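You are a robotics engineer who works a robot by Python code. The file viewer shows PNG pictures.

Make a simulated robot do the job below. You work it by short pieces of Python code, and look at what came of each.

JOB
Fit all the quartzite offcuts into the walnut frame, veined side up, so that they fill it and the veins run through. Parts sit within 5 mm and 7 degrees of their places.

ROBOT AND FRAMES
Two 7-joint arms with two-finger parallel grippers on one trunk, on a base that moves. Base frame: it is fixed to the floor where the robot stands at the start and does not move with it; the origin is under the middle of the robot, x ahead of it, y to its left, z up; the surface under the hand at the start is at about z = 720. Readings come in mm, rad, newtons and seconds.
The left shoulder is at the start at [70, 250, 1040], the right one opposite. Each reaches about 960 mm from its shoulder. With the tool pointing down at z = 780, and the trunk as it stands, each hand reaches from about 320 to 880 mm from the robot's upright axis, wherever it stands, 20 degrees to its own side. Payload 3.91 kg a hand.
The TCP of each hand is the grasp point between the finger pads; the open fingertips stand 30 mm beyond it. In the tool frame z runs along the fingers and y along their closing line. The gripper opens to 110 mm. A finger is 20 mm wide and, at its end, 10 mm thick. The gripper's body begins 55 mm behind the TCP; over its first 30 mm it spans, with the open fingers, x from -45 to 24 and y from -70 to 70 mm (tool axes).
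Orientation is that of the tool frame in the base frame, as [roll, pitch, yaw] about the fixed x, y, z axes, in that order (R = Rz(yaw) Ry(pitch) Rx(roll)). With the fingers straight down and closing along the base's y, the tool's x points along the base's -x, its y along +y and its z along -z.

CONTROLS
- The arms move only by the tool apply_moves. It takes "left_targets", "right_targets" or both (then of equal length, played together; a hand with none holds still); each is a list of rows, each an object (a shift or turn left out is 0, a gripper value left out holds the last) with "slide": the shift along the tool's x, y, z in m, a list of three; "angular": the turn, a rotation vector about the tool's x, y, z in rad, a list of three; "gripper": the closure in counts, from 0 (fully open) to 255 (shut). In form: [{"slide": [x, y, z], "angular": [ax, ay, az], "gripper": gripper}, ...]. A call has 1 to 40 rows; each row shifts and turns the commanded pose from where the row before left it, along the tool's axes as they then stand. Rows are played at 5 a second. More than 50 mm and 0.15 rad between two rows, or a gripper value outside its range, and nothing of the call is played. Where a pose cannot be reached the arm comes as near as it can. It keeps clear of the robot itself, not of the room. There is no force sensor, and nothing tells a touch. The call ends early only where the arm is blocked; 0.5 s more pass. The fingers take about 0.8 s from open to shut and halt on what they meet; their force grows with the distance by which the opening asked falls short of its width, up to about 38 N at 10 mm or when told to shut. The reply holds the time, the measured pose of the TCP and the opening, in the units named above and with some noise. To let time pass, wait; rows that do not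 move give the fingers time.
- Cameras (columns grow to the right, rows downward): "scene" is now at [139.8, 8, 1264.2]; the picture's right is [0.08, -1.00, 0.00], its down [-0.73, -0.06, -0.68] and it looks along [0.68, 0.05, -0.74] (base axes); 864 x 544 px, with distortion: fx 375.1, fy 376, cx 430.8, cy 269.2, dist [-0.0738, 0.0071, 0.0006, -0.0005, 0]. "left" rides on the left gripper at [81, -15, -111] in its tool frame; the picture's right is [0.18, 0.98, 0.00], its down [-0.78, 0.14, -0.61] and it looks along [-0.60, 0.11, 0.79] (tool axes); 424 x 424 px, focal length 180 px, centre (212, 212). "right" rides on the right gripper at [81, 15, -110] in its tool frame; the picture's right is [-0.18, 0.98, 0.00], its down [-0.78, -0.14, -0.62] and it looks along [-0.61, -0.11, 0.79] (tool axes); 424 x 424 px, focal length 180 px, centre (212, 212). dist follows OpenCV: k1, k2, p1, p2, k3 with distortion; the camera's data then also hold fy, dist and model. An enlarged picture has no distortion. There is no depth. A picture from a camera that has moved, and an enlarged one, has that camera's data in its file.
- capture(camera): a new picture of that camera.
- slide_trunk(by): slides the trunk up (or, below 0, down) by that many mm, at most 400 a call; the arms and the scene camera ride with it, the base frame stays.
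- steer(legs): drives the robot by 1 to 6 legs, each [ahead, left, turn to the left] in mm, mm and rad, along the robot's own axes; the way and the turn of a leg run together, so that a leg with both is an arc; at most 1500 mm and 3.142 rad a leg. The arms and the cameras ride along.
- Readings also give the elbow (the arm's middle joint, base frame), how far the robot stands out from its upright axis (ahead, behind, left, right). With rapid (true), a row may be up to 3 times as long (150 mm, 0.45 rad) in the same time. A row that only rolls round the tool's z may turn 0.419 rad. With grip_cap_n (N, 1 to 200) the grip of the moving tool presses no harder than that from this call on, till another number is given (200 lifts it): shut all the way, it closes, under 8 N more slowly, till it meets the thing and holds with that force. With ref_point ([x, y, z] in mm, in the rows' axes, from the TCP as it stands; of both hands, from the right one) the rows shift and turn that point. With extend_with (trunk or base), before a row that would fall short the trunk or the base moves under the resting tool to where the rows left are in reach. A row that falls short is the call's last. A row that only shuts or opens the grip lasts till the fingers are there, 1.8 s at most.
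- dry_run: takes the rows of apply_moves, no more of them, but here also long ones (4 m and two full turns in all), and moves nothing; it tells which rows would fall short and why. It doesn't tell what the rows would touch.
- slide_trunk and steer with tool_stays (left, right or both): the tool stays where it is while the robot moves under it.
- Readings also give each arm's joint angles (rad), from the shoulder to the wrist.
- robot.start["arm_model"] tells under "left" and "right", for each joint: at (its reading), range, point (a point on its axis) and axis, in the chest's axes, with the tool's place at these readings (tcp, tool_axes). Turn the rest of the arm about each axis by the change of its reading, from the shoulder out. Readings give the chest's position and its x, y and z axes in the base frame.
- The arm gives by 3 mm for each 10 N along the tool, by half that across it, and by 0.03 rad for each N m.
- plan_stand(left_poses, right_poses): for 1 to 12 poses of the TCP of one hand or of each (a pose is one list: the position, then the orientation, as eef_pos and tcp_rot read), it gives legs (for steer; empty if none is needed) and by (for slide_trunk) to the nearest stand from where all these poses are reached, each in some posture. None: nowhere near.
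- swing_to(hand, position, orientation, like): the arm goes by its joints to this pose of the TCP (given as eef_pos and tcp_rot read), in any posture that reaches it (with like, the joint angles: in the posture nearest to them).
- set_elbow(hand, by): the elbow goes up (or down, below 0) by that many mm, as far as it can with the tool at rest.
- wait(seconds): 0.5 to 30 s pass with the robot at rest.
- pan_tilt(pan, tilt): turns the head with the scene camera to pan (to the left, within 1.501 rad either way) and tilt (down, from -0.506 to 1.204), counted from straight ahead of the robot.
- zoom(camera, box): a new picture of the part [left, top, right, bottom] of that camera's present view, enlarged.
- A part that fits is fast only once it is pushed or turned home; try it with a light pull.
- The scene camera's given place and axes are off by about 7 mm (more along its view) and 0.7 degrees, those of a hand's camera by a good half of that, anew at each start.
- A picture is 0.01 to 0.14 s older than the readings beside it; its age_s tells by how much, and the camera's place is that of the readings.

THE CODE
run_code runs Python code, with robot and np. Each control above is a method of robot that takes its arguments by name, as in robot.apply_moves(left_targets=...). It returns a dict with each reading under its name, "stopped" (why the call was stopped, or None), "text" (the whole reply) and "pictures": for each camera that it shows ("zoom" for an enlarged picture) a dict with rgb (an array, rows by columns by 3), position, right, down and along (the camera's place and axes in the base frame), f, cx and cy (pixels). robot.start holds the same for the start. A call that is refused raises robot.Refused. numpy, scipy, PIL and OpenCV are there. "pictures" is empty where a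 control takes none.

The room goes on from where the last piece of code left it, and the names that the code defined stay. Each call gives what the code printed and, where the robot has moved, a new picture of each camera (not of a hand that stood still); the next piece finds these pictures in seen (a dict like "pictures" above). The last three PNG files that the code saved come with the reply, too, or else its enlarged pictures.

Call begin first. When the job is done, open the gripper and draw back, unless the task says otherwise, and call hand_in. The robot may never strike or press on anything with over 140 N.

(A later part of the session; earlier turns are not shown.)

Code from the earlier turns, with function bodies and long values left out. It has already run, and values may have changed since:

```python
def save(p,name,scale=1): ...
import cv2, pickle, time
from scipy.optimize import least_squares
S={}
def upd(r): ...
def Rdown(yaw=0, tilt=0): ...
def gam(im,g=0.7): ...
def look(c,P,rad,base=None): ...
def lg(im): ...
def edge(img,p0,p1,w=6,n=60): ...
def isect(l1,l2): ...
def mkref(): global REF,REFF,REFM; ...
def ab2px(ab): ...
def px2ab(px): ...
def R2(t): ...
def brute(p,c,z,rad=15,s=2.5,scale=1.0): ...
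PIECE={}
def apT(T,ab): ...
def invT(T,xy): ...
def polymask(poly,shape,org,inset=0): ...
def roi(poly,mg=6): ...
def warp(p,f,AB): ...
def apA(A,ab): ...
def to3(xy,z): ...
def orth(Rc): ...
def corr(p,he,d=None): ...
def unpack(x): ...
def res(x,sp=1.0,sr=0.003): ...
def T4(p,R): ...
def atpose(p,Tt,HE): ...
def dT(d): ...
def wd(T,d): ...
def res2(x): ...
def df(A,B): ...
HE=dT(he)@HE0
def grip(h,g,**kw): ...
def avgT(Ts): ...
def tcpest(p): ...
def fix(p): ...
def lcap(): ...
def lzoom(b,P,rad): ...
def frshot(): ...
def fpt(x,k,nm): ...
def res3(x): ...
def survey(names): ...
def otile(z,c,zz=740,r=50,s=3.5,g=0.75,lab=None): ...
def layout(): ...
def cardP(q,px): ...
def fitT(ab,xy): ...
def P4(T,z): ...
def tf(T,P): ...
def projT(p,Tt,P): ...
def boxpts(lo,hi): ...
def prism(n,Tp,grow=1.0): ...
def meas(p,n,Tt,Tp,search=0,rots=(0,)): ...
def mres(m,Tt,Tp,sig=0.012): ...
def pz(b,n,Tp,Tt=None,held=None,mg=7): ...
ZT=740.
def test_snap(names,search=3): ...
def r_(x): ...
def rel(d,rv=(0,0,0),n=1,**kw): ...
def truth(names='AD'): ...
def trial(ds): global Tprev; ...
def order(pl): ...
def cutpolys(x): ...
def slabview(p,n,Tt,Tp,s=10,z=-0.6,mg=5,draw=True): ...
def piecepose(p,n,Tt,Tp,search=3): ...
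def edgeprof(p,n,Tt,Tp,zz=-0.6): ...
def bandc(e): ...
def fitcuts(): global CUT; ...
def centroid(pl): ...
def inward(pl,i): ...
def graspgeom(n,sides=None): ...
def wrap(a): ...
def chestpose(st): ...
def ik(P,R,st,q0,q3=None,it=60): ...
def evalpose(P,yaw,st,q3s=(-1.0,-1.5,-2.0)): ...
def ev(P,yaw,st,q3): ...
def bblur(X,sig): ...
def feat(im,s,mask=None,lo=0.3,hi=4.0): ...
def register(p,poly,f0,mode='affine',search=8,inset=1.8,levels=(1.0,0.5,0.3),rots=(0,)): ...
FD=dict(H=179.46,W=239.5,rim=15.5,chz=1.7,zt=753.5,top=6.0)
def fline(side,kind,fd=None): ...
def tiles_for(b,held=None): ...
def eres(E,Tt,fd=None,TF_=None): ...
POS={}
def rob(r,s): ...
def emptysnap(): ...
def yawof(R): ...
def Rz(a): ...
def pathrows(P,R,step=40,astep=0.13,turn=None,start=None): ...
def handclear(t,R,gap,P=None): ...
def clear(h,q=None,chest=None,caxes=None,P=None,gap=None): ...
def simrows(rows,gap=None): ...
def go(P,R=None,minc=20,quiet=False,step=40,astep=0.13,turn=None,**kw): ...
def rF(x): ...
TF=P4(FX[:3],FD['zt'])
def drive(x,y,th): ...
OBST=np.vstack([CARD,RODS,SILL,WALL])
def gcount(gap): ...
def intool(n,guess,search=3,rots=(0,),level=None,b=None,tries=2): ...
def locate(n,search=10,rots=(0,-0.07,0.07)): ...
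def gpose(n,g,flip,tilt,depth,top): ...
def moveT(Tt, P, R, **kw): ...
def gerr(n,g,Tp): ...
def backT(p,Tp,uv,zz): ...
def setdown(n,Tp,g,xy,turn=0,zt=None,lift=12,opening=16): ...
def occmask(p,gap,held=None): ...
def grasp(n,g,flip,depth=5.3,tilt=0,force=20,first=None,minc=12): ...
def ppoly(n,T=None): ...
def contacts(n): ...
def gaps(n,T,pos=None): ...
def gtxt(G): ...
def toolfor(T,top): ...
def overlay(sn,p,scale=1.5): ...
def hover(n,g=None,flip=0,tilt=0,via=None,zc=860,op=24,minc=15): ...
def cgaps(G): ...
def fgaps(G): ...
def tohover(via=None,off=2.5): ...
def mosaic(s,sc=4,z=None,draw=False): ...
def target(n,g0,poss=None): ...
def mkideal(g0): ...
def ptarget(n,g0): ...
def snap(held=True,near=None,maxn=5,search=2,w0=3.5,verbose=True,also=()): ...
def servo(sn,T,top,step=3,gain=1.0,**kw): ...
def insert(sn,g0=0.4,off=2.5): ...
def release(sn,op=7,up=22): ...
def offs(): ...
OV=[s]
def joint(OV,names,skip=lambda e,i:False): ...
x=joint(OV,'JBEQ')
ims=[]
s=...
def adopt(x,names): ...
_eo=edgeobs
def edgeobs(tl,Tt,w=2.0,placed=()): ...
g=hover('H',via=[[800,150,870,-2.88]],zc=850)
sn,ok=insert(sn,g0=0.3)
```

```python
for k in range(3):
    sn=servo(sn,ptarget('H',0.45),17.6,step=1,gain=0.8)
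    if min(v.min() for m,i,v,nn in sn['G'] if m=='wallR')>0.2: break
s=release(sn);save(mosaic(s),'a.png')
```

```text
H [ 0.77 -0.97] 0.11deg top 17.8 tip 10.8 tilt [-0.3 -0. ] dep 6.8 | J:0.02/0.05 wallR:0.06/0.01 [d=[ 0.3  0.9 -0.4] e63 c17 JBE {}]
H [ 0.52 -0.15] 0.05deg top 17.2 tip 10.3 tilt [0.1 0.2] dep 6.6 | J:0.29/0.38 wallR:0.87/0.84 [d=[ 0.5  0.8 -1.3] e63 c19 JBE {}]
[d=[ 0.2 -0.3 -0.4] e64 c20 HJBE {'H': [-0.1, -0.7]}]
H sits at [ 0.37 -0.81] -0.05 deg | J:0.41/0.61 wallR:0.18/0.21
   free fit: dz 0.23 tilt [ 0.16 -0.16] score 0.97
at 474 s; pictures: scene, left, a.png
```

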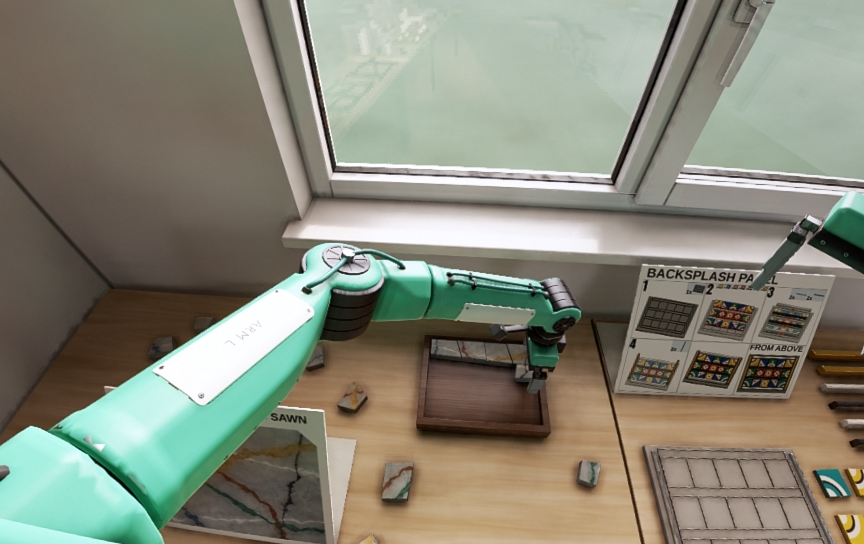

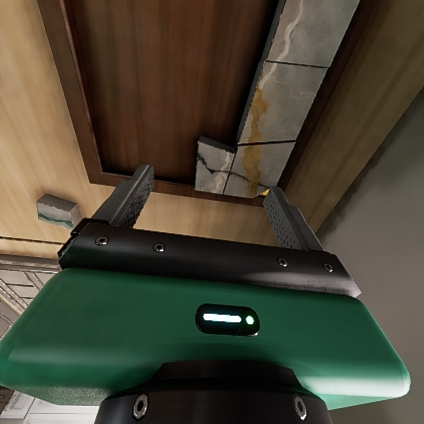

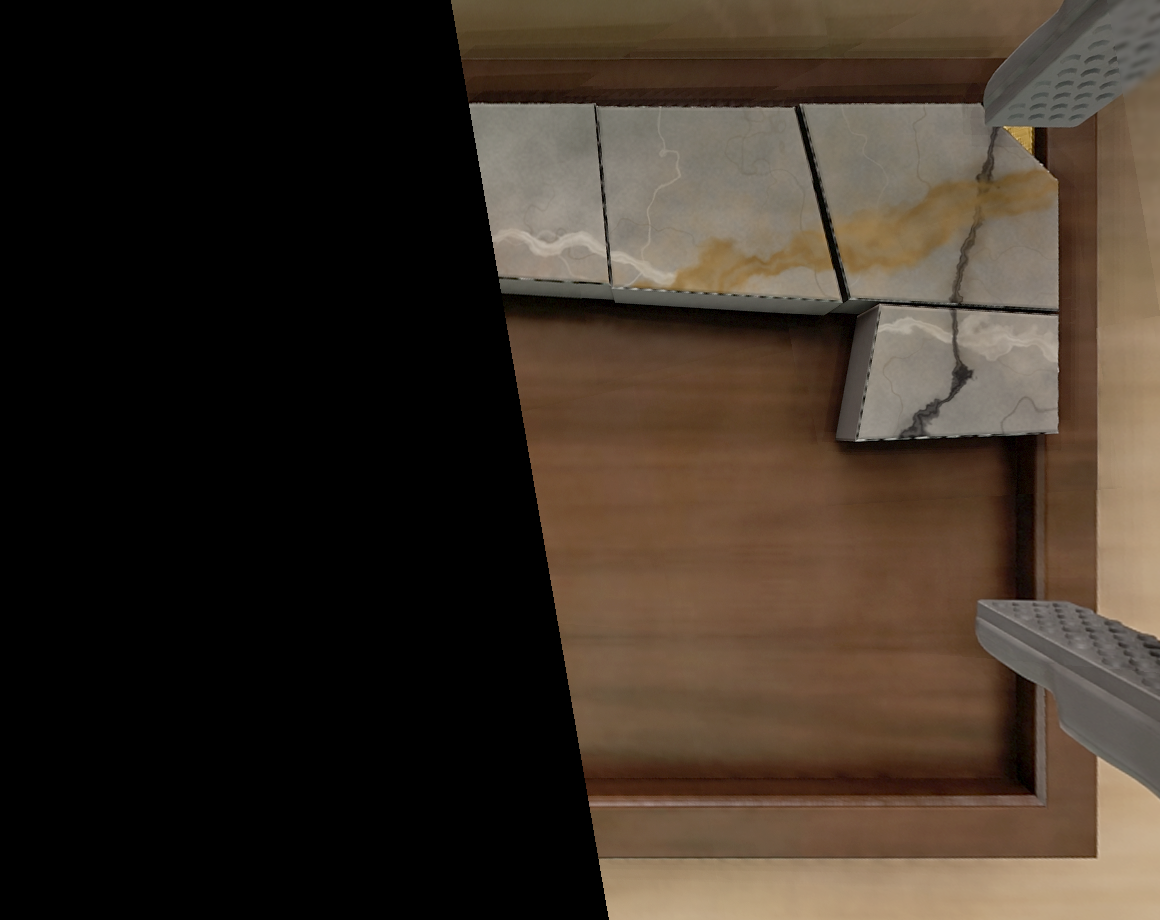

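```python
def pp(n,via,back_,depth=5.0,zc=860,**kw):
    rel([0,0,35],n=2)
    g=hover(n,via=via,zc=zc,**kw);z=grasp(n,g,0,depth=depth)
    rel([0,0,55],n=3);return tohover(via=back_)
sn=pp('O',[[830,200,900,-1.6],[850,600,920,-1.5]],[[860,620,890],[850,300,870],[830,100,850,-1.6]])
sn,ok=insert(sn,g0=0.3);print(ok)
save(overlay(sn,sn['zh'],2),'a.png')
```

```text
at [944.1 741.8 790.9] yaw -1.5 {'upper': 127, 'fore': 78, 'wrist': 84, 'hand': 54} q [ 1.2  0.9 -1.9  0.7  1.9 -1.  -1.7]
O score 0.95 at [942.5 745.9 739.9] moved [0.9 0.3]
O score 0.95 at [942.  746.6 740.1] moved [-0.6  0.7]
   centre [ 0.5 -0.7] depth 3.8 turn 0.1 tilt [-0.24 -0.31]
O score 0.94 at [942.9 747.  740.2] moved [0.9 0.4]
   centre [0.2 0.2] depth 4.7 turn 0.1 tilt [0.22 0.17]
shut 36.9 of 36.7 0.86 centre [-0.6  0.2] depth 4.9 turn -0.0 tilt [ 0.2  -0.16]
lifted 0.86 centre [-0.6  0.2] depth 4.9 turn -0.0 tilt [ 0.34 -0.2 ]
at [823.1  -1.8 833. ] yaw -1.63 {'upper': 140, 'fore': 109, 'wrist': 100, 'hand': 85} q [ 1.3 -0.1 -1.9  1.2  1.4 -1.2 -0.2]
O [-1.27  3.02] -0.27deg top 32.8 tip 27.6 tilt [-0.  -0.3] dep 5.1 | B:1.49/1.52 J:2.33/2.39 H:3.77/3.87 [d=[ 0.3  0.6 -0.2] e64 c19 HBEQ {'Q': [-0.2, -0.0]}]
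O [-1.89  1.94] -0.20deg top 17.9 tip 12.2 tilt [ 0.1 -0.7] dep 5.6 | B:2.07/2.05 J:2.87/2.92 H:2.65/2.71 [d=[-0.7 -0.1  0.2] e59 c17 HBE {}]
O [-0.43 -0.35] -0.21deg top 17.1 tip 11.4 tilt [ 0.1 -0.2] dep 5.6 | B:0.45/0.43 J:1.28/1.34 H:0.67/0.74 [d=[ 0.5  0.5 -0.4] e58 c15 HBE {}]
O [ 0.46 -1.06] -0.18deg top 16.6 tip 11.0 tilt [-0.  -0.3] dep 5.6 | B:-0.19/-0.18 J:0.35/0.40 H:0.09/0.18 [d=[0.5 0.2 0.1] e58 c17 HBE {'B': [0.3, -0.1]}]
   lag [ 0.9  0.1 -0.6]
True
at 509 s; pictures: scene, left, a.png
```

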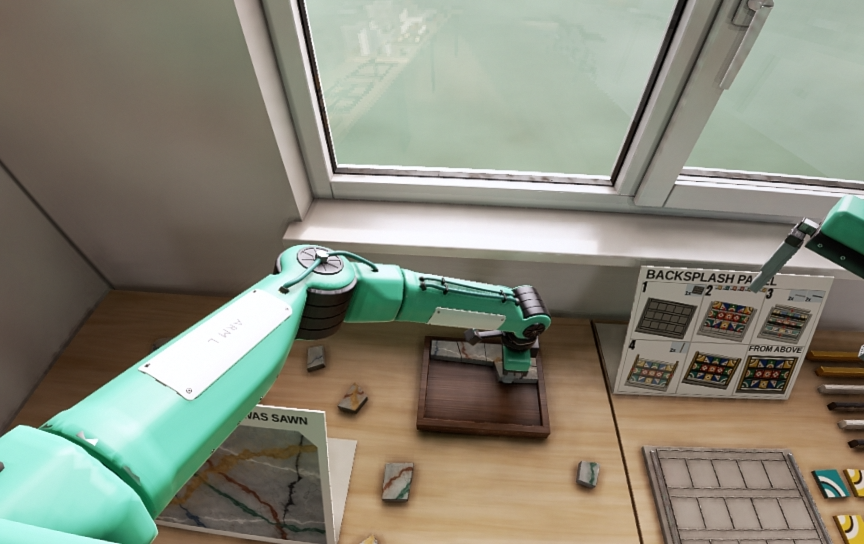

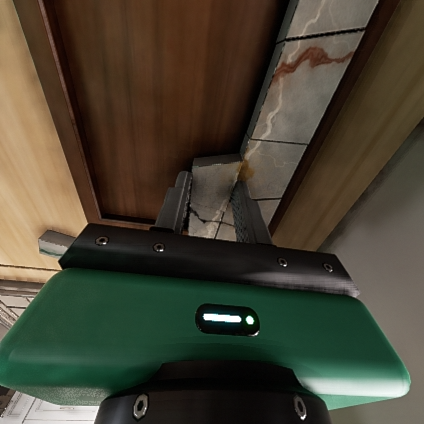

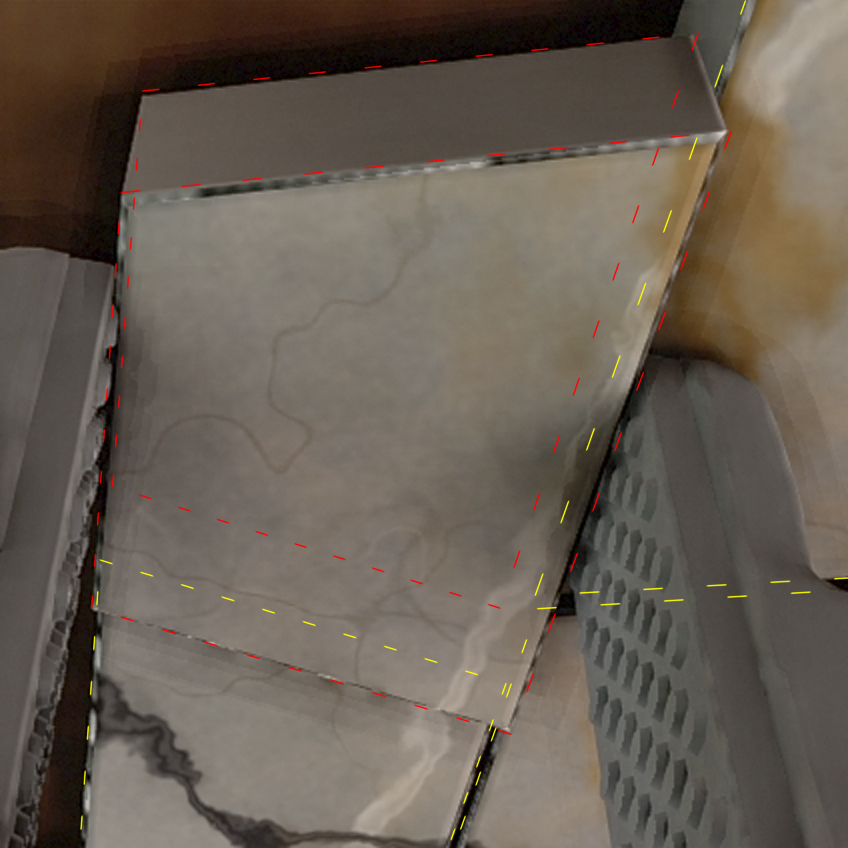

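```python
s=release(sn);save(mosaic(s,3),'b.png')
sn=pp('G',[[810,150,880,-2.6],[810,280,870,-3.66]],[[810,250,850],[820,120,850,-2.3]],zc=830)
sn,ok=insert(sn,g0=0.3);print(ok)
save(overlay(sn,sn['zh'],1.5),'a.png')
```

```text
[d=[ 0.2 -0.4 -0.2] e74 c24 OHBJE {'O': [-0.1, -0.4], 'H': [-0.1, -0.2]}]
O sits at [ 0.35 -1.43] -0.13 deg | B:-0.04/-0.04 J:0.48/0.52 H:-0.06/0.01
   free fit: dz -0.16 tilt [0.15 0.01] score 0.93
at [761.6 329.8 792.5] yaw 2.62 {'upper': 163, 'fore': 60, 'wrist': 54, 'hand': 68} q [ 1.4  0.6 -2.2  1.8  1.1 -0.9 -2.2]
G score 0.99 at [763.7 327.1 740.9] moved [-0.1 -0.2]
G score 0.99 at [763.5 326.9 739.8] moved [-0.2 -0.2]
   centre [ 0.2 -1. ] depth 5.3 turn 0.2 tilt [-0.07  0.05]
shut 41.9 of 41.6 0.99 centre [ 0.9 -0.1] depth 5.4 turn 0.5 tilt [-0.39 -0.05]
lifted 0.99 centre [ 0.9 -0.1] depth 5.5 turn 0.5 tilt [-0.37 -0.01]
at [827.9  42.  834.2] yaw -1.62 {'upper': 124, 'fore': 108, 'wrist': 100, 'hand': 84} q [ 1.2  0.1 -1.8  1.3  1.3 -1.2 -0.2]
G [-3.84  1.23] 0.23deg top 32.8 tip 27.3 tilt [0.2 0. ] dep 5.3 | B:4.39/4.30 E:5.18/4.99 O:4.33/4.05 [d=[-0.4  0.1 -0.8] e64 c13 OEQ {}]
G [-0.89  0.9 ] -0.27deg top 16.5 tip 11.1 tilt [0.3 0. ] dep 5.2 | B:1.47/1.50 E:2.05/2.09 O:3.09/3.21 [d=[ 0.  -0.6 -0.4] e58 c14 OEQ {}]
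G [-0.12 -2.02] -0.26deg top 16.8 tip 11.3 tilt [ 0.2 -0. ] dep 5.3 | B:0.52/0.55 E:1.10/1.13 O:0.06/0.21 [d=[ 0.6 -0.5  0.7] e58 c13 OEQ {}]
G [-0.04 -2.  ] -0.27deg top 16.7 tip 11.3 tilt [0.2 0. ] dep 5.2 | B:0.44/0.47 E:1.03/1.07 O:0.06/0.22 [d=[ 0.6 -0.5  0.6] e58 c12 OEQ {}]
G [ 1.31 -0.8 ] -0.25deg top 16.9 tip 11.4 tilt [ 0.3 -0. ] dep 5.3 | B:-0.83/-0.80 E:-0.00/0.03 O:0.86/1.00 [d=[ 0.6 -0.2 -0.1] e57 c12 OEQ {'E': [0.2, 0.1]}]
G [ 0.98 -1.8 ] -0.28deg top 17.1 tip 11.6 tilt [ 0.3 -0. ] dep 5.3 | B:-0.56/-0.53 E:0.27/0.31 O:-0.01/0.16 [d=[-0.1  0.2  0.4] e58 c13 OEQ {}]
   lag [ 0.3  0.6 -0.5]
True
at 545 s; pictures: scene, left, b.png, a.png
```

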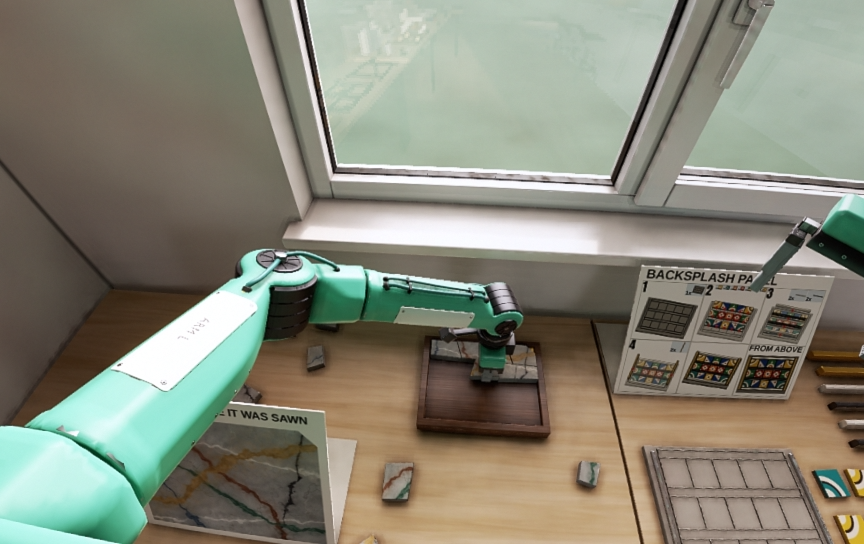

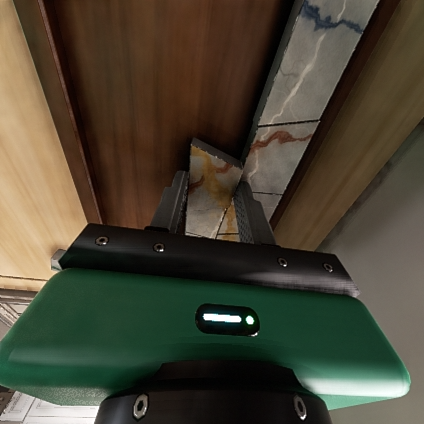

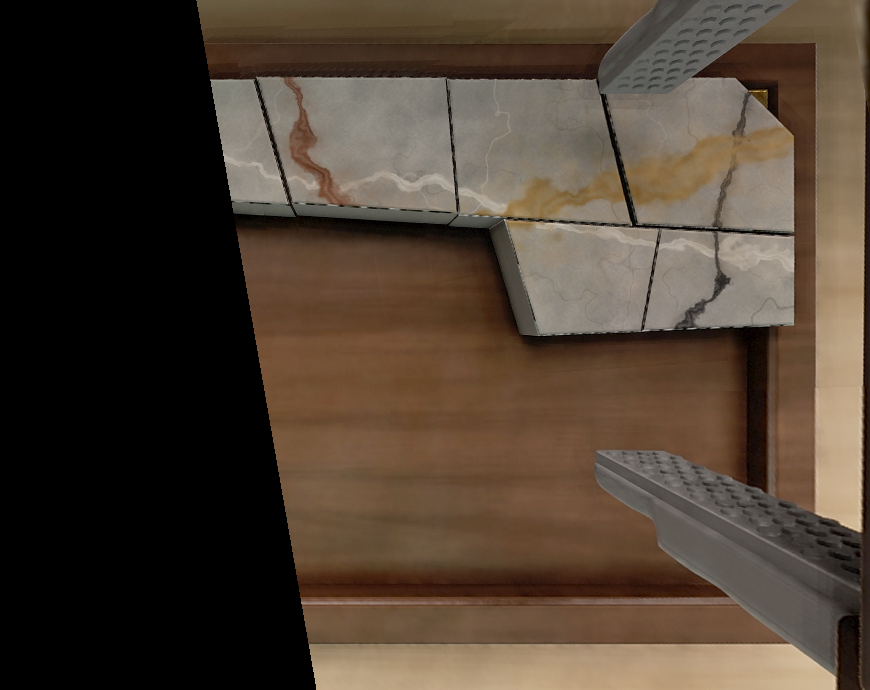

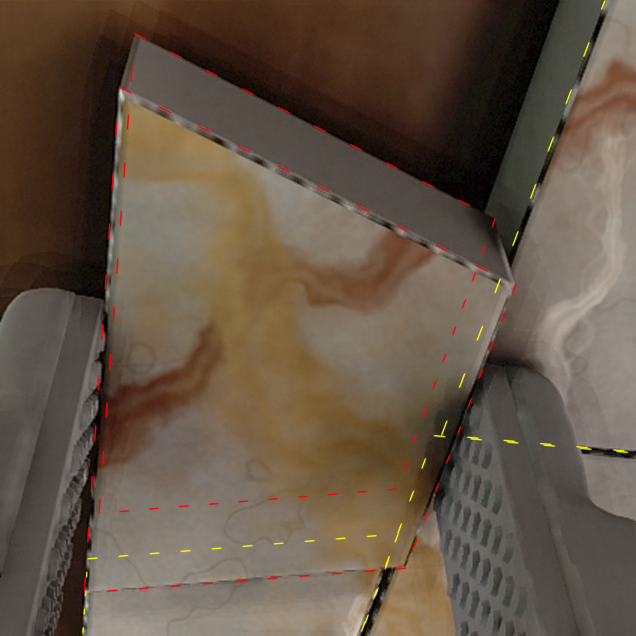

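```python
s=release(sn);offs()
def elbowup(q3=-2.25):
    for k in range(3):
        if S['left_joint angles'][2]<q3+0.08: break
        upd(robot.set_elbow(hand='left',by=float(np.clip((S['left_joint angles'][2]-q3)*170,10,70))))
    print('q',np.round(S['left_joint angles'],2))
rel([0,0,35],n=2);go([830,250,900],Rdown(-1.5),quiet=True);elbowup()
sn=pp('N',[[850,600,920,-1.3],[820,760,900,-1.12]],[[830,750,870],[850,600,890],[850,300,870],[830,150,850,-1.6]],zc=830)
sn,ok=insert(sn,g0=0.3);print(ok)
save(overlay(sn,sn['zh'],1.5),'a.png')
```

```text
[d=[-0.7  0.5 -1.2] e52 c29 GOEBH {'G': [-0.3, 0.2], 'B': [0.7, -0.0]}]
G sits at [ 0.71 -1.58] -0.26 deg | B:0.67/0.55 E:0.58/0.60 O:0.30/0.40
   free fit: dz 0.11 tilt [0.05 0.01] score 0.99
J(0.4,-0.9,0.2) B(0.7,-0.4,-0.8) E(1.0,-0.6,-0.2) Q(-0.0,-0.7,-0.2) H(0.4,-1.0,-0.0) O(0.4,-1.5,-0.1) G(0.7,-1.6,-0.3)
q [ 1.6   0.46 -2.18  1.75  1.47 -0.97 -0.13]
at [750.9 735.3 791.1] yaw -1.13 {'upper': 197, 'fore': 46, 'wrist': 53, 'hand': 63} q [ 1.3  1.3 -2.2  1.5  1.6 -0.7 -0.9]
N score 0.99 at [749.9 739.8 740.1] moved [0.1 0.8]
N score 0.99 at [750.4 739.9 740.1] moved [0.5 0.1]
   centre [-2.  -0.6] depth 3.5 turn 0.1 tilt [-0.14 -0.13]
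N score 0.99 at [749.8 739.8 739.8] moved [-0.6 -0.1]
   centre [ 0.8 -0.3] depth 5.5 turn 0.1 tilt [-0.17 -0.11]
N score 0.99 at [750.1 739.7 740.6] moved [ 0.3 -0.1]
   centre [-0.4 -0. ] depth 4.7 turn -0.3 tilt [0.1  0.23]
shut 46.7 of 46.3 0.98 centre [-0.9  0.2] depth 4.9 turn -0.4 tilt [-0.24  0.42]
lifted 0.98 centre [-0.9  0.2] depth 4.9 turn -0.4 tilt [-0.27  0.42]
at [828.1  92.6 836.3] yaw -1.63 {'upper': 161, 'fore': 111, 'wrist': 102, 'hand': 86} q [ 1.3  0.1 -2.   1.4  1.4 -1.1 -0.2]
N [-0.09  1.69] -0.32deg top 31.2 tip 26.3 tilt [-0.2  0.5] dep 4.4 | E:1.79/1.84 Q:0.66/0.71 G:3.16/3.21 [d=[ 0.4 -0.3 -0.3] e86 c7 GQ {'Q': [0.2, -0.0]}]
N [-1.07  0.83] 0.18deg top 32.0 tip 27.2 tilt [-0.1 -0. ] dep 4.5 | E:2.74/2.53 Q:1.86/1.69 G:2.32/1.94 [d=[-0.3  0.2 -0.2] e89 c8 GQ {}]
N [-1.97  0.35] 0.15deg top 16.6 tip 11.7 tilt [ 0.1 -0. ] dep 4.6 | E:3.60/3.41 Q:2.72/2.57 G:1.60/1.25 [d=[ 0.7 -0.6  0. ] e84 c4 GQ {}]
N [ 0.77 -0.79] 0.14deg top 15.9 tip 11.1 tilt [0.1 0. ] dep 4.5 | E:0.82/0.62 Q:-0.03/-0.14 G:1.30/0.94 [d=[ 0.1 -0.4 -0.5] e83 c8 GEQ {}]
N [ 1.33 -1.54] 0.17deg top 16.3 tip 11.4 tilt [0.1 0. ] dep 4.5 | E:0.21/-0.00 Q:-0.15/-0.04 G:0.76/0.36 [d=[-0.3  0.4 -0.3] e82 c13 GEQ {'Q': [0.3, -0.1]}]
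   lag [-0.6  0.5 -0.2]
True
at 588 s; pictures: scene, left, a.png
```

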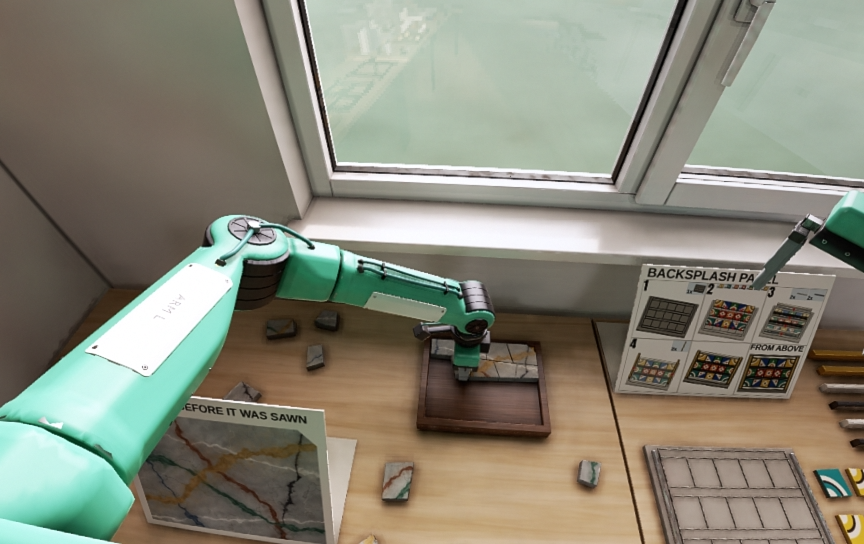

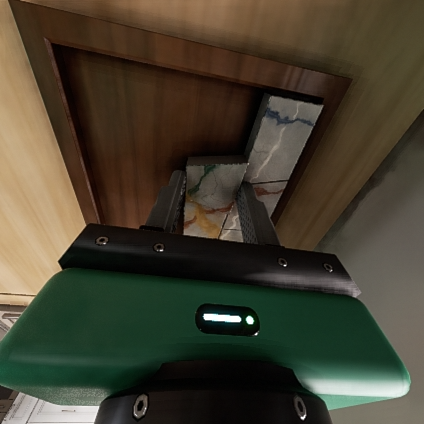

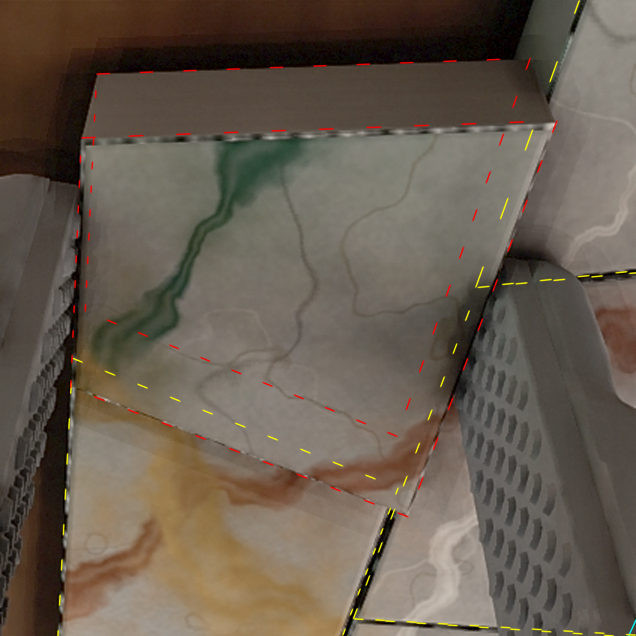

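```python
s=release(sn);offs()
sn=pp('R',[[830,250,900,-1.5],[850,600,930,-0.8],[790,840,920,0.0],[640,850,900,0.54]],[[680,850,870],[800,830,890,0.0],[850,600,900,-0.8],[850,300,870,-1.4]],zc=840)
sn,ok=insert(sn,g0=0.3);print(ok)
save(overlay(sn,sn['zh'],1.5),'a.png')
```

```text
[d=[-0.  -0.1 -1.2] e79 c18 NGEQB {'N': [-0.5, 0.5]}]
N sits at [ 0.86 -1.01] 0.21 deg | E:0.79/0.55 Q:0.44/0.55 G:1.19/0.79
   free fit: dz 0.05 tilt [-0.    0.04] score 0.99
J(0.4,-0.9,0.2) B(0.6,-0.3,-0.8) E(1.1,-0.6,-0.2) Q(0.6,-0.9,0.5) H(0.4,-1.0,-0.0) O(0.4,-1.5,-0.1) G(0.8,-1.5,-0.3) N(0.9,-1.0,0.2)
at [606.3 834.2 793.5] yaw 0.54 {'upper': 192, 'fore': 116, 'wrist': 107, 'hand': 85} q [ 1.3  1.6 -2.2  1.5  1.7 -0.6  0.5]
R score 0.98 at [601.6 832.7 739.8] moved [0.1 0.2]
R score 0.96 at [601.5 833.2 739.4] moved [-0.1  0.5]
   centre [ 0.9 -1.2] depth 7.6 turn 0.4 tilt [0.31 0.28]
R score 0.96 at [602.  833.4 739.1] moved [0.5 0.2]
   centre [-0.9 -0.4] depth 4.6 turn -0.1 tilt [0.4  0.18]
shut 51.6 of 51.1 0.94 centre [-1.8  0. ] depth 4.3 turn 0.6 tilt [1.01 0.2 ]
lifted 0.94 centre [-1.8  0. ] depth 4.3 turn 0.6 tilt [0.99 0.18]
at [836.  138.9 835.9] yaw -1.61 {'upper': 143, 'fore': 105, 'wrist': 97, 'hand': 80} q [ 1.3  0.3 -1.9  1.5  1.3 -1.2 -0.2]
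R [-1.2   0.04] -0.28deg top 32.0 tip 27.2 tilt [ 0.2 -0.4] dep 4.5 | Q:2.00/2.57 N:1.68/2.10 wallL:0.83/1.09 [d=[-0.2 -0.1 -0.4] e50 c5 QN {}]
R [-1.74  0.52] -0.28deg top 20.8 tip 16.2 tilt [ 0.1 -0.3] dep 4.4 | Q:2.59/3.17 N:2.25/2.66 wallL:0.35/0.62 [d=[-0.1 -0.6  0. ] e41 c4 QN {}]
R [ 0.3  -0.88] -0.29deg top 21.2 tip 16.5 tilt [ 0.1 -0.4] dep 4.5 | Q:0.49/1.05 N:0.46/0.87 wallL:1.74/2.01 [d=[-0.5  0.4 -0.2] e42 c5 QN {}]
R [ 1.17 -1.71] 0.24deg top 20.8 tip 15.9 tilt [-0.4 -0.5] dep 4.4 | Q:-0.16/-0.01 N:-0.33/-0.39 wallL:2.83/2.60 [d=[ 0.8  0.1 -0.5] e48 c4 QN {}]
R [-0.15 -1.71] 0.26deg top 16.4 tip 11.5 tilt [-0.3 -0. ] dep 4.4 | Q:1.15/1.29 N:-0.08/-0.14 wallL:2.83/2.59 [d=[ 0.9 -0.4  0.3] e41 c4 QN {}]
R [ 1.29 -1.3 ] 0.28deg top 15.7 tip 10.9 tilt [-0.3 -0. ] dep 4.4 | Q:-0.16/-0.09 N:0.02/-0.04 wallL:2.44/2.17 [d=[-0.2 -0.  -0.4] e41 c7 QN {}]
   lag [ 0.5 -0.1 -0.6]
True
at 631 s; pictures: scene, left, a.png
```

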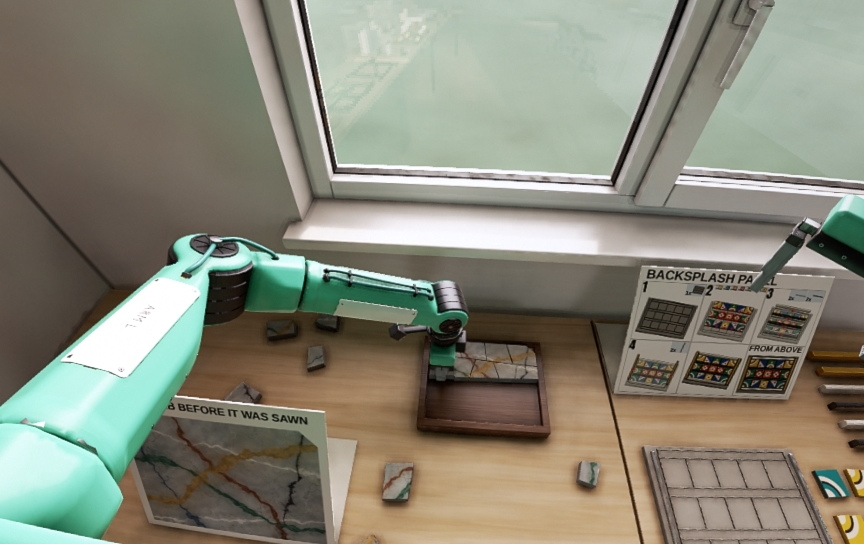

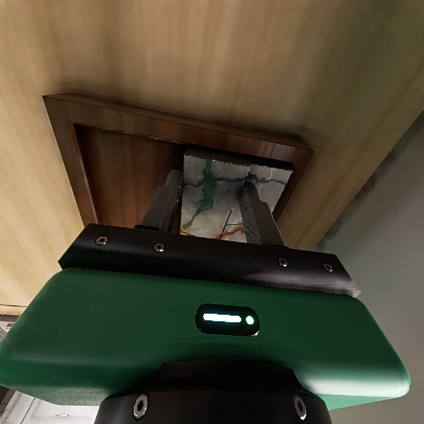

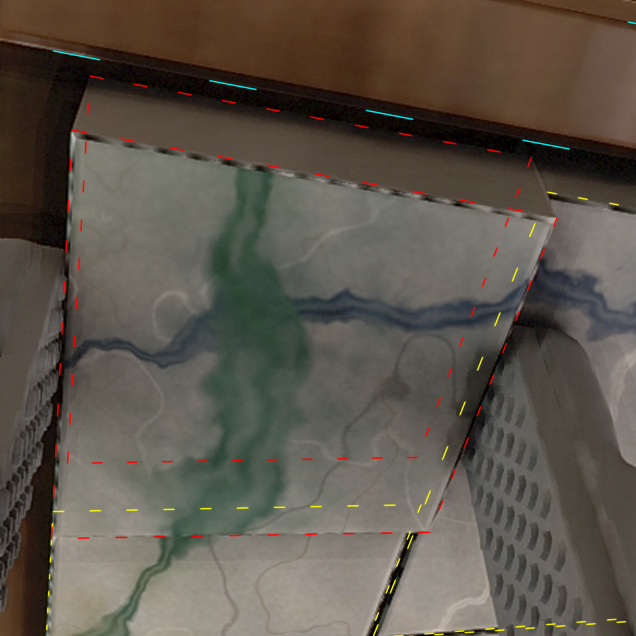

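```python
s=release(sn);offs()
rel([0,0,35],n=2);go([850,50,880],Rdown(0),quiet=True);s=snap(False,maxn=12);offs();save(mosaic(s),'a.png')
g=graspgeom('M');P,R=gpose('M',g,0,0,5,ZT);print(P,yawof(R))
for st in([285,152,-0.05],[300,150,-0.2],[320,180,-0.15]):
    for zc in(1300,1400,1480):
        print(st,zc,[(lambda r:None if r is None else f'{r[0]}{r[1]}')(ev(P,yawof(R),[*st,zc],q3)) for q3 in(-2.2,-2.5)])
```

```text
[d=[ 0.9  0.1 -0.4] e36 c28 RQNE {'R': [-0.5, 1.8]}]
R sits at [0.78 0.45] 0.61 deg | Q:0.70/0.44 N:1.96/1.60 wallL:0.84/0.27
   free fit: dz -0.4 tilt [-0.6   0.03] score 0.99
J(0.4,-0.9,0.2) B(0.6,-0.3,-0.8) E(1.1,-0.6,-0.2) Q(0.8,-0.8,0.3) H(0.4,-1.0,-0.0) O(0.4,-1.5,-0.1) G(0.8,-1.5,-0.3) N(0.9,-0.9,0.2) R(0.8,0.4,0.6)
[d=[ 0.1  0.  -0.2] e91 c27 GNOEBRHQJ {}]
J(0.4,-0.9,0.2) B(0.6,-0.3,-0.8) E(1.0,-0.6,-0.2) Q(0.7,-0.9,0.3) H(0.3,-0.9,-0.1) O(0.4,-1.4,-0.1) G(0.7,-1.5,-0.3) N(0.8,-1.0,0.2) R(0.7,0.4,0.6)
[757.2059 573.4145 765.    ] 2.5935852241888235
[285, 152, -0.05] 1300 ['18f', '29f']
[285, 152, -0.05] 1400 ['28f', '37f']
[285, 152, -0.05] 1480 [None, None]
[300, 150, -0.2] 1300 ['24f', '31f']
[300, 150, -0.2] 1400 ['35f', '42f']
[300, 150, -0.2] 1480 ['40f', '44f']
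[320, 180, -0.15] 1300 ['26f', '35f']
[320, 180, -0.15] 1400 ['37f', '43f']
[320, 180, -0.15] 1480 ['40f', '45f']
at 641 s; pictures: scene, left, a.png
```

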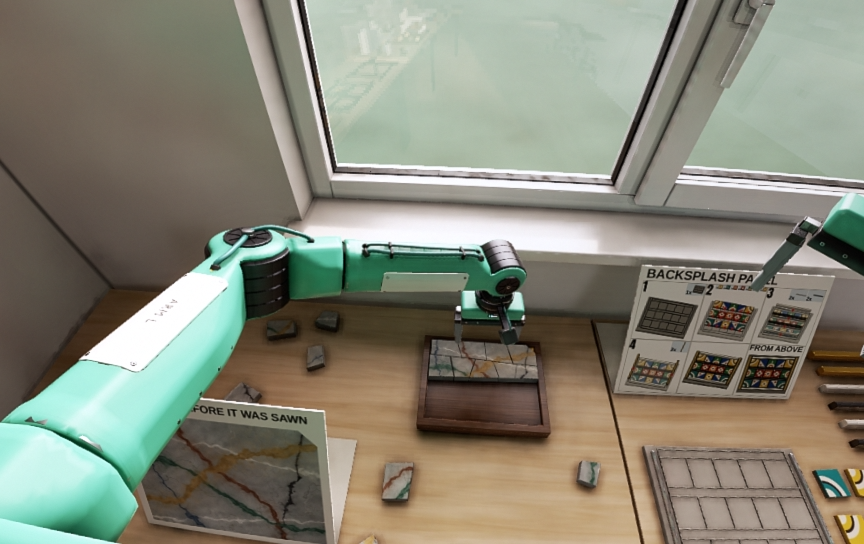

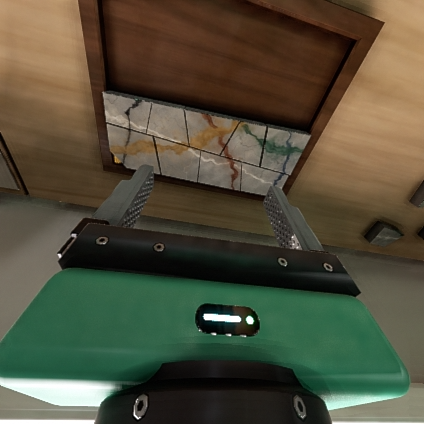

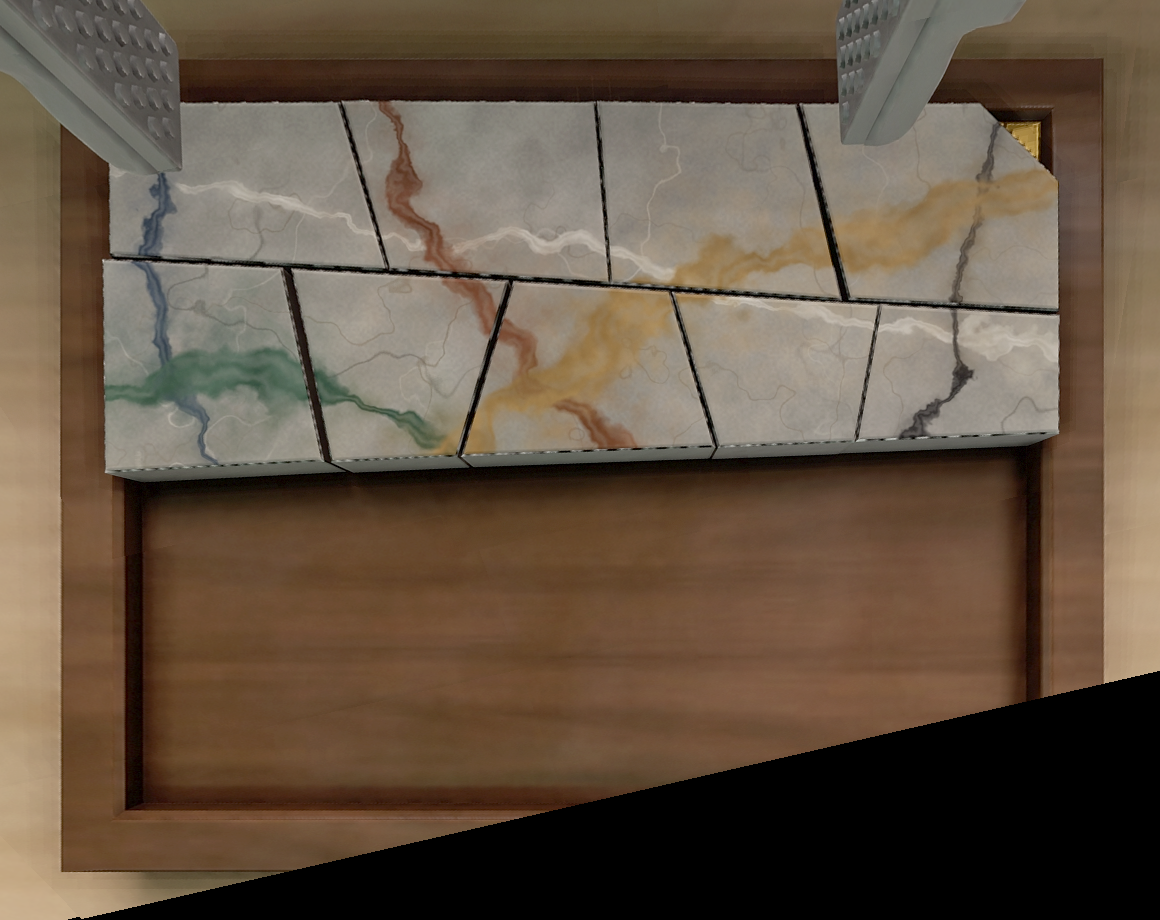

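```python
go([820,200,900],Rdown(-1.6),quiet=True)
upd(robot.slide_trunk(by=100));drive(300,150,-0.2)
go([840,400,930],Rdown(-3.0));go([840,573,900],Rdown(-3.69));elbowup(-2.45)
g=hover('M',via=[[800,573,830]],zc=800,op=22);first=locate('M');print(gerr('M',g,first[1]))
zz=look('scene',[700,573,980],150);save(gam(zz['rgb']),'a.png')
```

```text
base [302.9, 154.0, -0.209] tcp [836.1, 114.5, 999.0] {'upper': 206, 'fore': 155, 'wrist': 145, 'hand': 80}
at [838.7 399.7 931.3] yaw -3.0 {'upper': 301, 'fore': 161, 'wrist': 126, 'hand': 69} q [ 1.4  1.  -2.2  1.8  1.2 -0.9 -1.8]
at [842.2 574.1 898.6] yaw 2.59 {'upper': 306, 'fore': 159, 'wrist': 141, 'hand': 74} q [ 1.4  1.2 -2.2  1.6  1.4 -0.8 -3. ]
q [ 1.58  1.17 -2.51  1.64  1.48 -0.65 -2.97]
at [756.6 573.2 790.4] yaw 2.59 {'upper': 254, 'fore': 42, 'wrist': 41, 'hand': 52} q [ 1.1  1.2 -2.3  1.6  1.1 -0.5 -2.7]
M score 0.96 at [756.1 575.5 739.2] moved [0.6 0.9]
centre [ 0.9 -1.2] depth -21.7 turn -0.3 tilt [-0.17 -0.29]
at 659 s; pictures: scene, right, left, a.png
```

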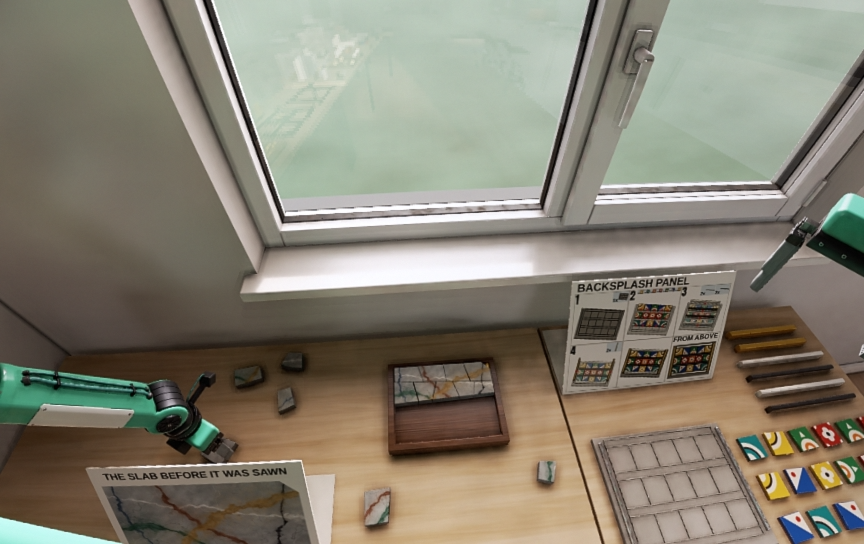

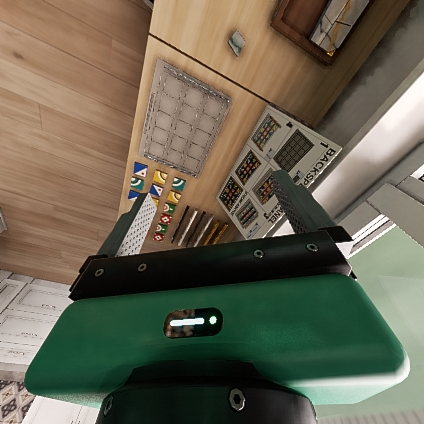

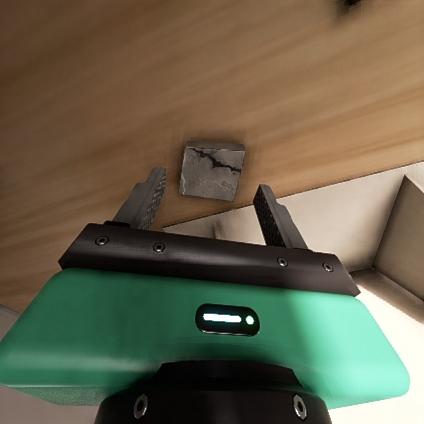

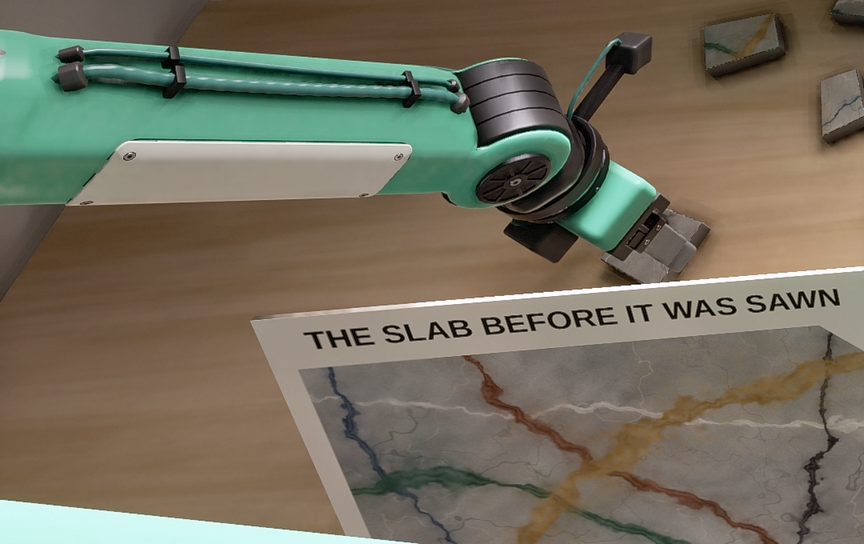

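```python
z=grasp('M',g,0,depth=5.3,first=first)
go([800,573,820],step=20);go([840,500,870],Rdown(-3.0),step=30);go([830,230,900],Rdown(-1.6),step=30)
r=upd(robot.slide_trunk(by=-100,tool_stays='left'));print(r['stopped'],S['left_eef_pos'],S['chest position'],clear('left'))
sn=tohover(via=[[790,80,860,-1.6]]);sn,ok=insert(sn,g0=0.4);print(ok)
save(overlay(sn,sn['zh'],1.5),'a.png')
```

```text
M score 0.96 at [756.2 575.6 740.2] moved [0.1 0.1]
   centre [0.1 0.2] depth 4.6 turn 0.2 tilt [-0.09  0.26]
M score 0.96 at [756.  575.1 739.6] moved [-0.2 -0.5]
   centre [-0.2 -0.8] depth 5.3 turn 0.2 tilt [-0.3  -0.14]
shut 58.2 of 57.6 0.95 centre [-0.5  0. ] depth 5.1 turn 0.2 tilt [-0.53 -0.05]
lifted 0.95 centre [-0.6  0. ] depth 5.1 turn 0.2 tilt [-0.51  0.01]
at [800.  572.8 822.7] yaw 2.6 {'upper': 265, 'fore': 90, 'wrist': 92, 'hand': 74} q [ 1.2  1.2 -2.2  1.6  1.3 -0.6 -2.9]
at [840.2 500.2 870.5] yaw -3.0 {'upper': 265, 'fore': 130, 'wrist': 121, 'hand': 57} q [ 1.2  1.1 -2.   1.7  1.3 -0.8 -2.1]
at [829.3 229.  898.1] yaw -1.6 {'upper': 208, 'fore': 141, 'wrist': 119, 'hand': 90} q [ 1.1  0.7 -1.8  1.7  1.1 -1.2 -0.2]
None [828.7, 228.8, 900.9] [306.1, 150.5, 1300.2] {'upper': 162, 'fore': 143, 'wrist': 121, 'hand': 91}
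at [780.  -39.3 835.4] yaw -1.63 {'upper': 110, 'fore': 129, 'wrist': 140, 'hand': 126} q [ 1.1  0.1 -1.7  1.4  1.1 -1.3 -0. ]
M [-2.71  1.23] -0.14deg top 33.0 tip 27.5 tilt [-0.3  0.3] dep 5.2 | H:3.54/3.49 O:3.38/3.38 wallR:2.16/2.31 [d=[ 0.5  0.4 -1.2] e51 c23 HOJGB {}]
M [-2.4   0.77] -0.13deg top 17.4 tip 11.8 tilt [-0.3  0.2] dep 5.2 | H:3.25/3.19 O:3.07/3.06 wallR:1.70/1.85 [d=[ 0.2  0.9 -0.3] e48 c20 OJGBE {}]
M [ 0.64 -0.32] -0.13deg top 16.4 tip 10.9 tilt [-0.3  0.3] dep 5.2 | H:0.26/0.20 O:0.04/0.04 wallR:0.62/0.75 [d=[0.5 0.1 0. ] e50 c19 OJGBE {}]
   lag [-0.1  0.3  0.4]
True
at 682 s; pictures: scene, right, left, a.png
```

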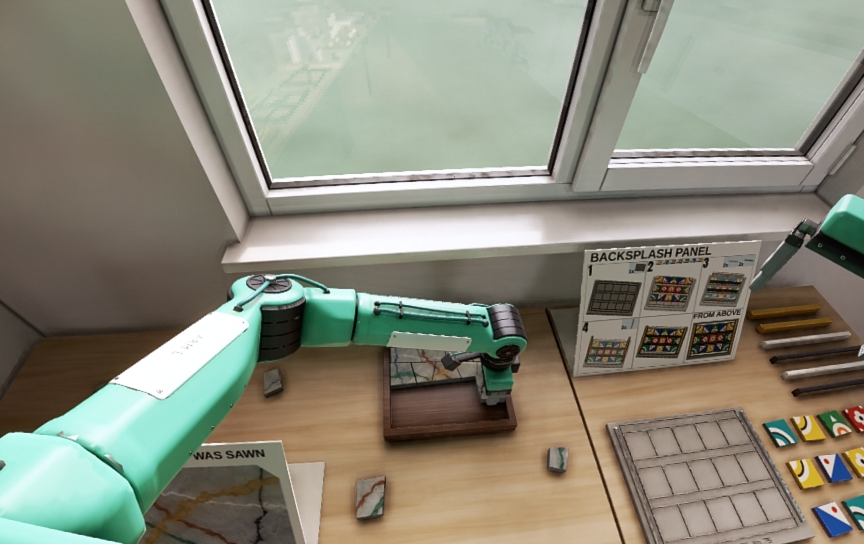

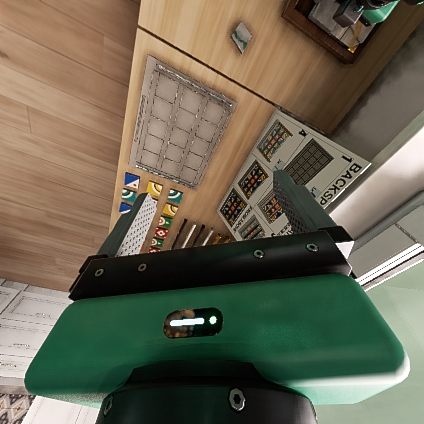

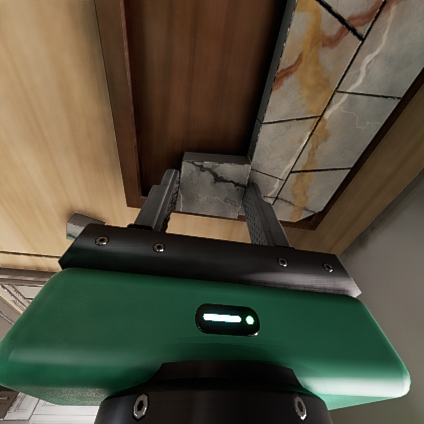

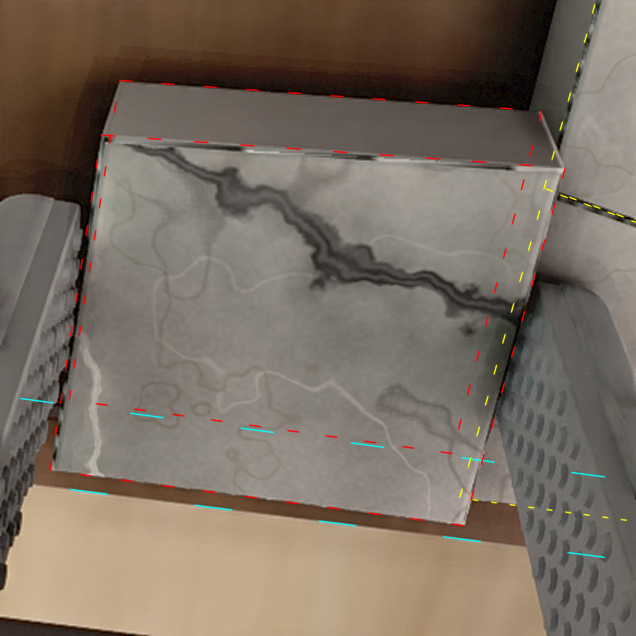

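```python
s=release(sn);offs()
def ev(P,yaw,st,q3,gap=75):
    for q0 in([1.3,0.6,q3,1.4,1.3,-1.2,0],[1.5,0.3,q3,1.2,0.8,-1.0,0]):
        q0[6]=np.clip(wrap(yaw-st[2]+1.2),-2.9,2.9);q=ik(np.array(P,float),Rdown(yaw),st,q0,q3,40)
        if q is not None:
            ch,ax=chestpose(st);c=clear('left',q,ch,ax,OBST[::2],gap);return f"{min(c.values())}{min(c,key=c.get)[0]}"
tp={'A':([601,218,765],-0.07),'A2':([601,218,860],-0.07),'C':([478,259,765],-0.9),'D':([471,109,765],-0.43),'F':([617,-152,765],2.74),'pA':([780,10,785],-1.6),'pF':([728,-45,785],-1.6),'pC':([752,145,785],-1.6)}
for st in([110,-12,-0.24],[60,-60,-0.2],[60,-40,-0.45],[100,-40,-0.5]):
    for zc in(1300,1400):
        print(st,zc,{k:ev(P,y,[*st,zc],-2.3) for k,(P,y) in tp.items()})
```

```text
[d=[ 0.1 -0.1  0.2] e60 c16 MHOJG {'M': [0.2, -0.2], 'O': [0.3, 0.0]}]
M sits at [ 0.82 -0.51] -0.17 deg | H:0.07/0.12 O:0.19/0.22 wallR:0.40/0.59
   free fit: dz -0.03 tilt [0.07 0.09] score 0.97
J(0.3,-0.9,0.1) B(0.5,-0.3,-0.9) E(0.9,-0.7,-0.4) Q(0.7,-0.9,0.3) H(0.4,-0.9,-0.1) O(0.6,-1.4,0.1) G(0.7,-1.6,-0.3) N(0.8,-1.0,0.2) R(0.7,0.4,0.6) M(0.8,-0.5,-0.2)
[110, -12, -0.24] 1300 {'A': '19f', 'A2': '29h', 'C': '19h', 'D': '83f', 'F': '227u', 'pA': '135h', 'pF': '182h', 'pC': '90f'}
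[110, -12, -0.24] 1400 {'A': '27f', 'A2': '29h', 'C': '19h', 'D': '113f', 'F': '242h', 'pA': '135h', 'pF': '182h', 'pC': '104h'}
[60, -60, -0.2] 1300 {'A': '29h', 'A2': '29h', 'C': '19h', 'D': '129f', 'F': '240u', 'pA': '135h', 'pF': '182h', 'pC': '92f'}
[60, -60, -0.2] 1400 {'A': '28h', 'A2': '29h', 'C': '19h', 'D': '149f', 'F': '242h', 'pA': '135h', 'pF': '182h', 'pC': '104h'}
[60, -40, -0.45] 1300 {'A': '28f', 'A2': '29h', 'C': '19h', 'D': '108f', 'F': '242h', 'pA': '135h', 'pF': '182h', 'pC': '95f'}
[60, -40, -0.45] 1400 {'A': '29h', 'A2': '29h', 'C': '19h', 'D': '136f', 'F': '242h', 'pA': '135h', 'pF': '182h', 'pC': '104h'}
[100, -40, -0.5] 1300 {'A': '23f', 'A2': '29h', 'C': '19h', 'D': '86f', 'F': '242h', 'pA': '135h', 'pF': '182h', 'pC': '97f'}
[100, -40, -0.5] 1400 {'A': '28h', 'A2': '29h', 'C': '19h', 'D': '118f', 'F': '242h', 'pA': '135h', 'pF': '182h', 'pC': '104h'}
at 686 s; pictures: scene, left, 2146_zoom.png, 2147_zoom.png, 2148_zoom.png
```

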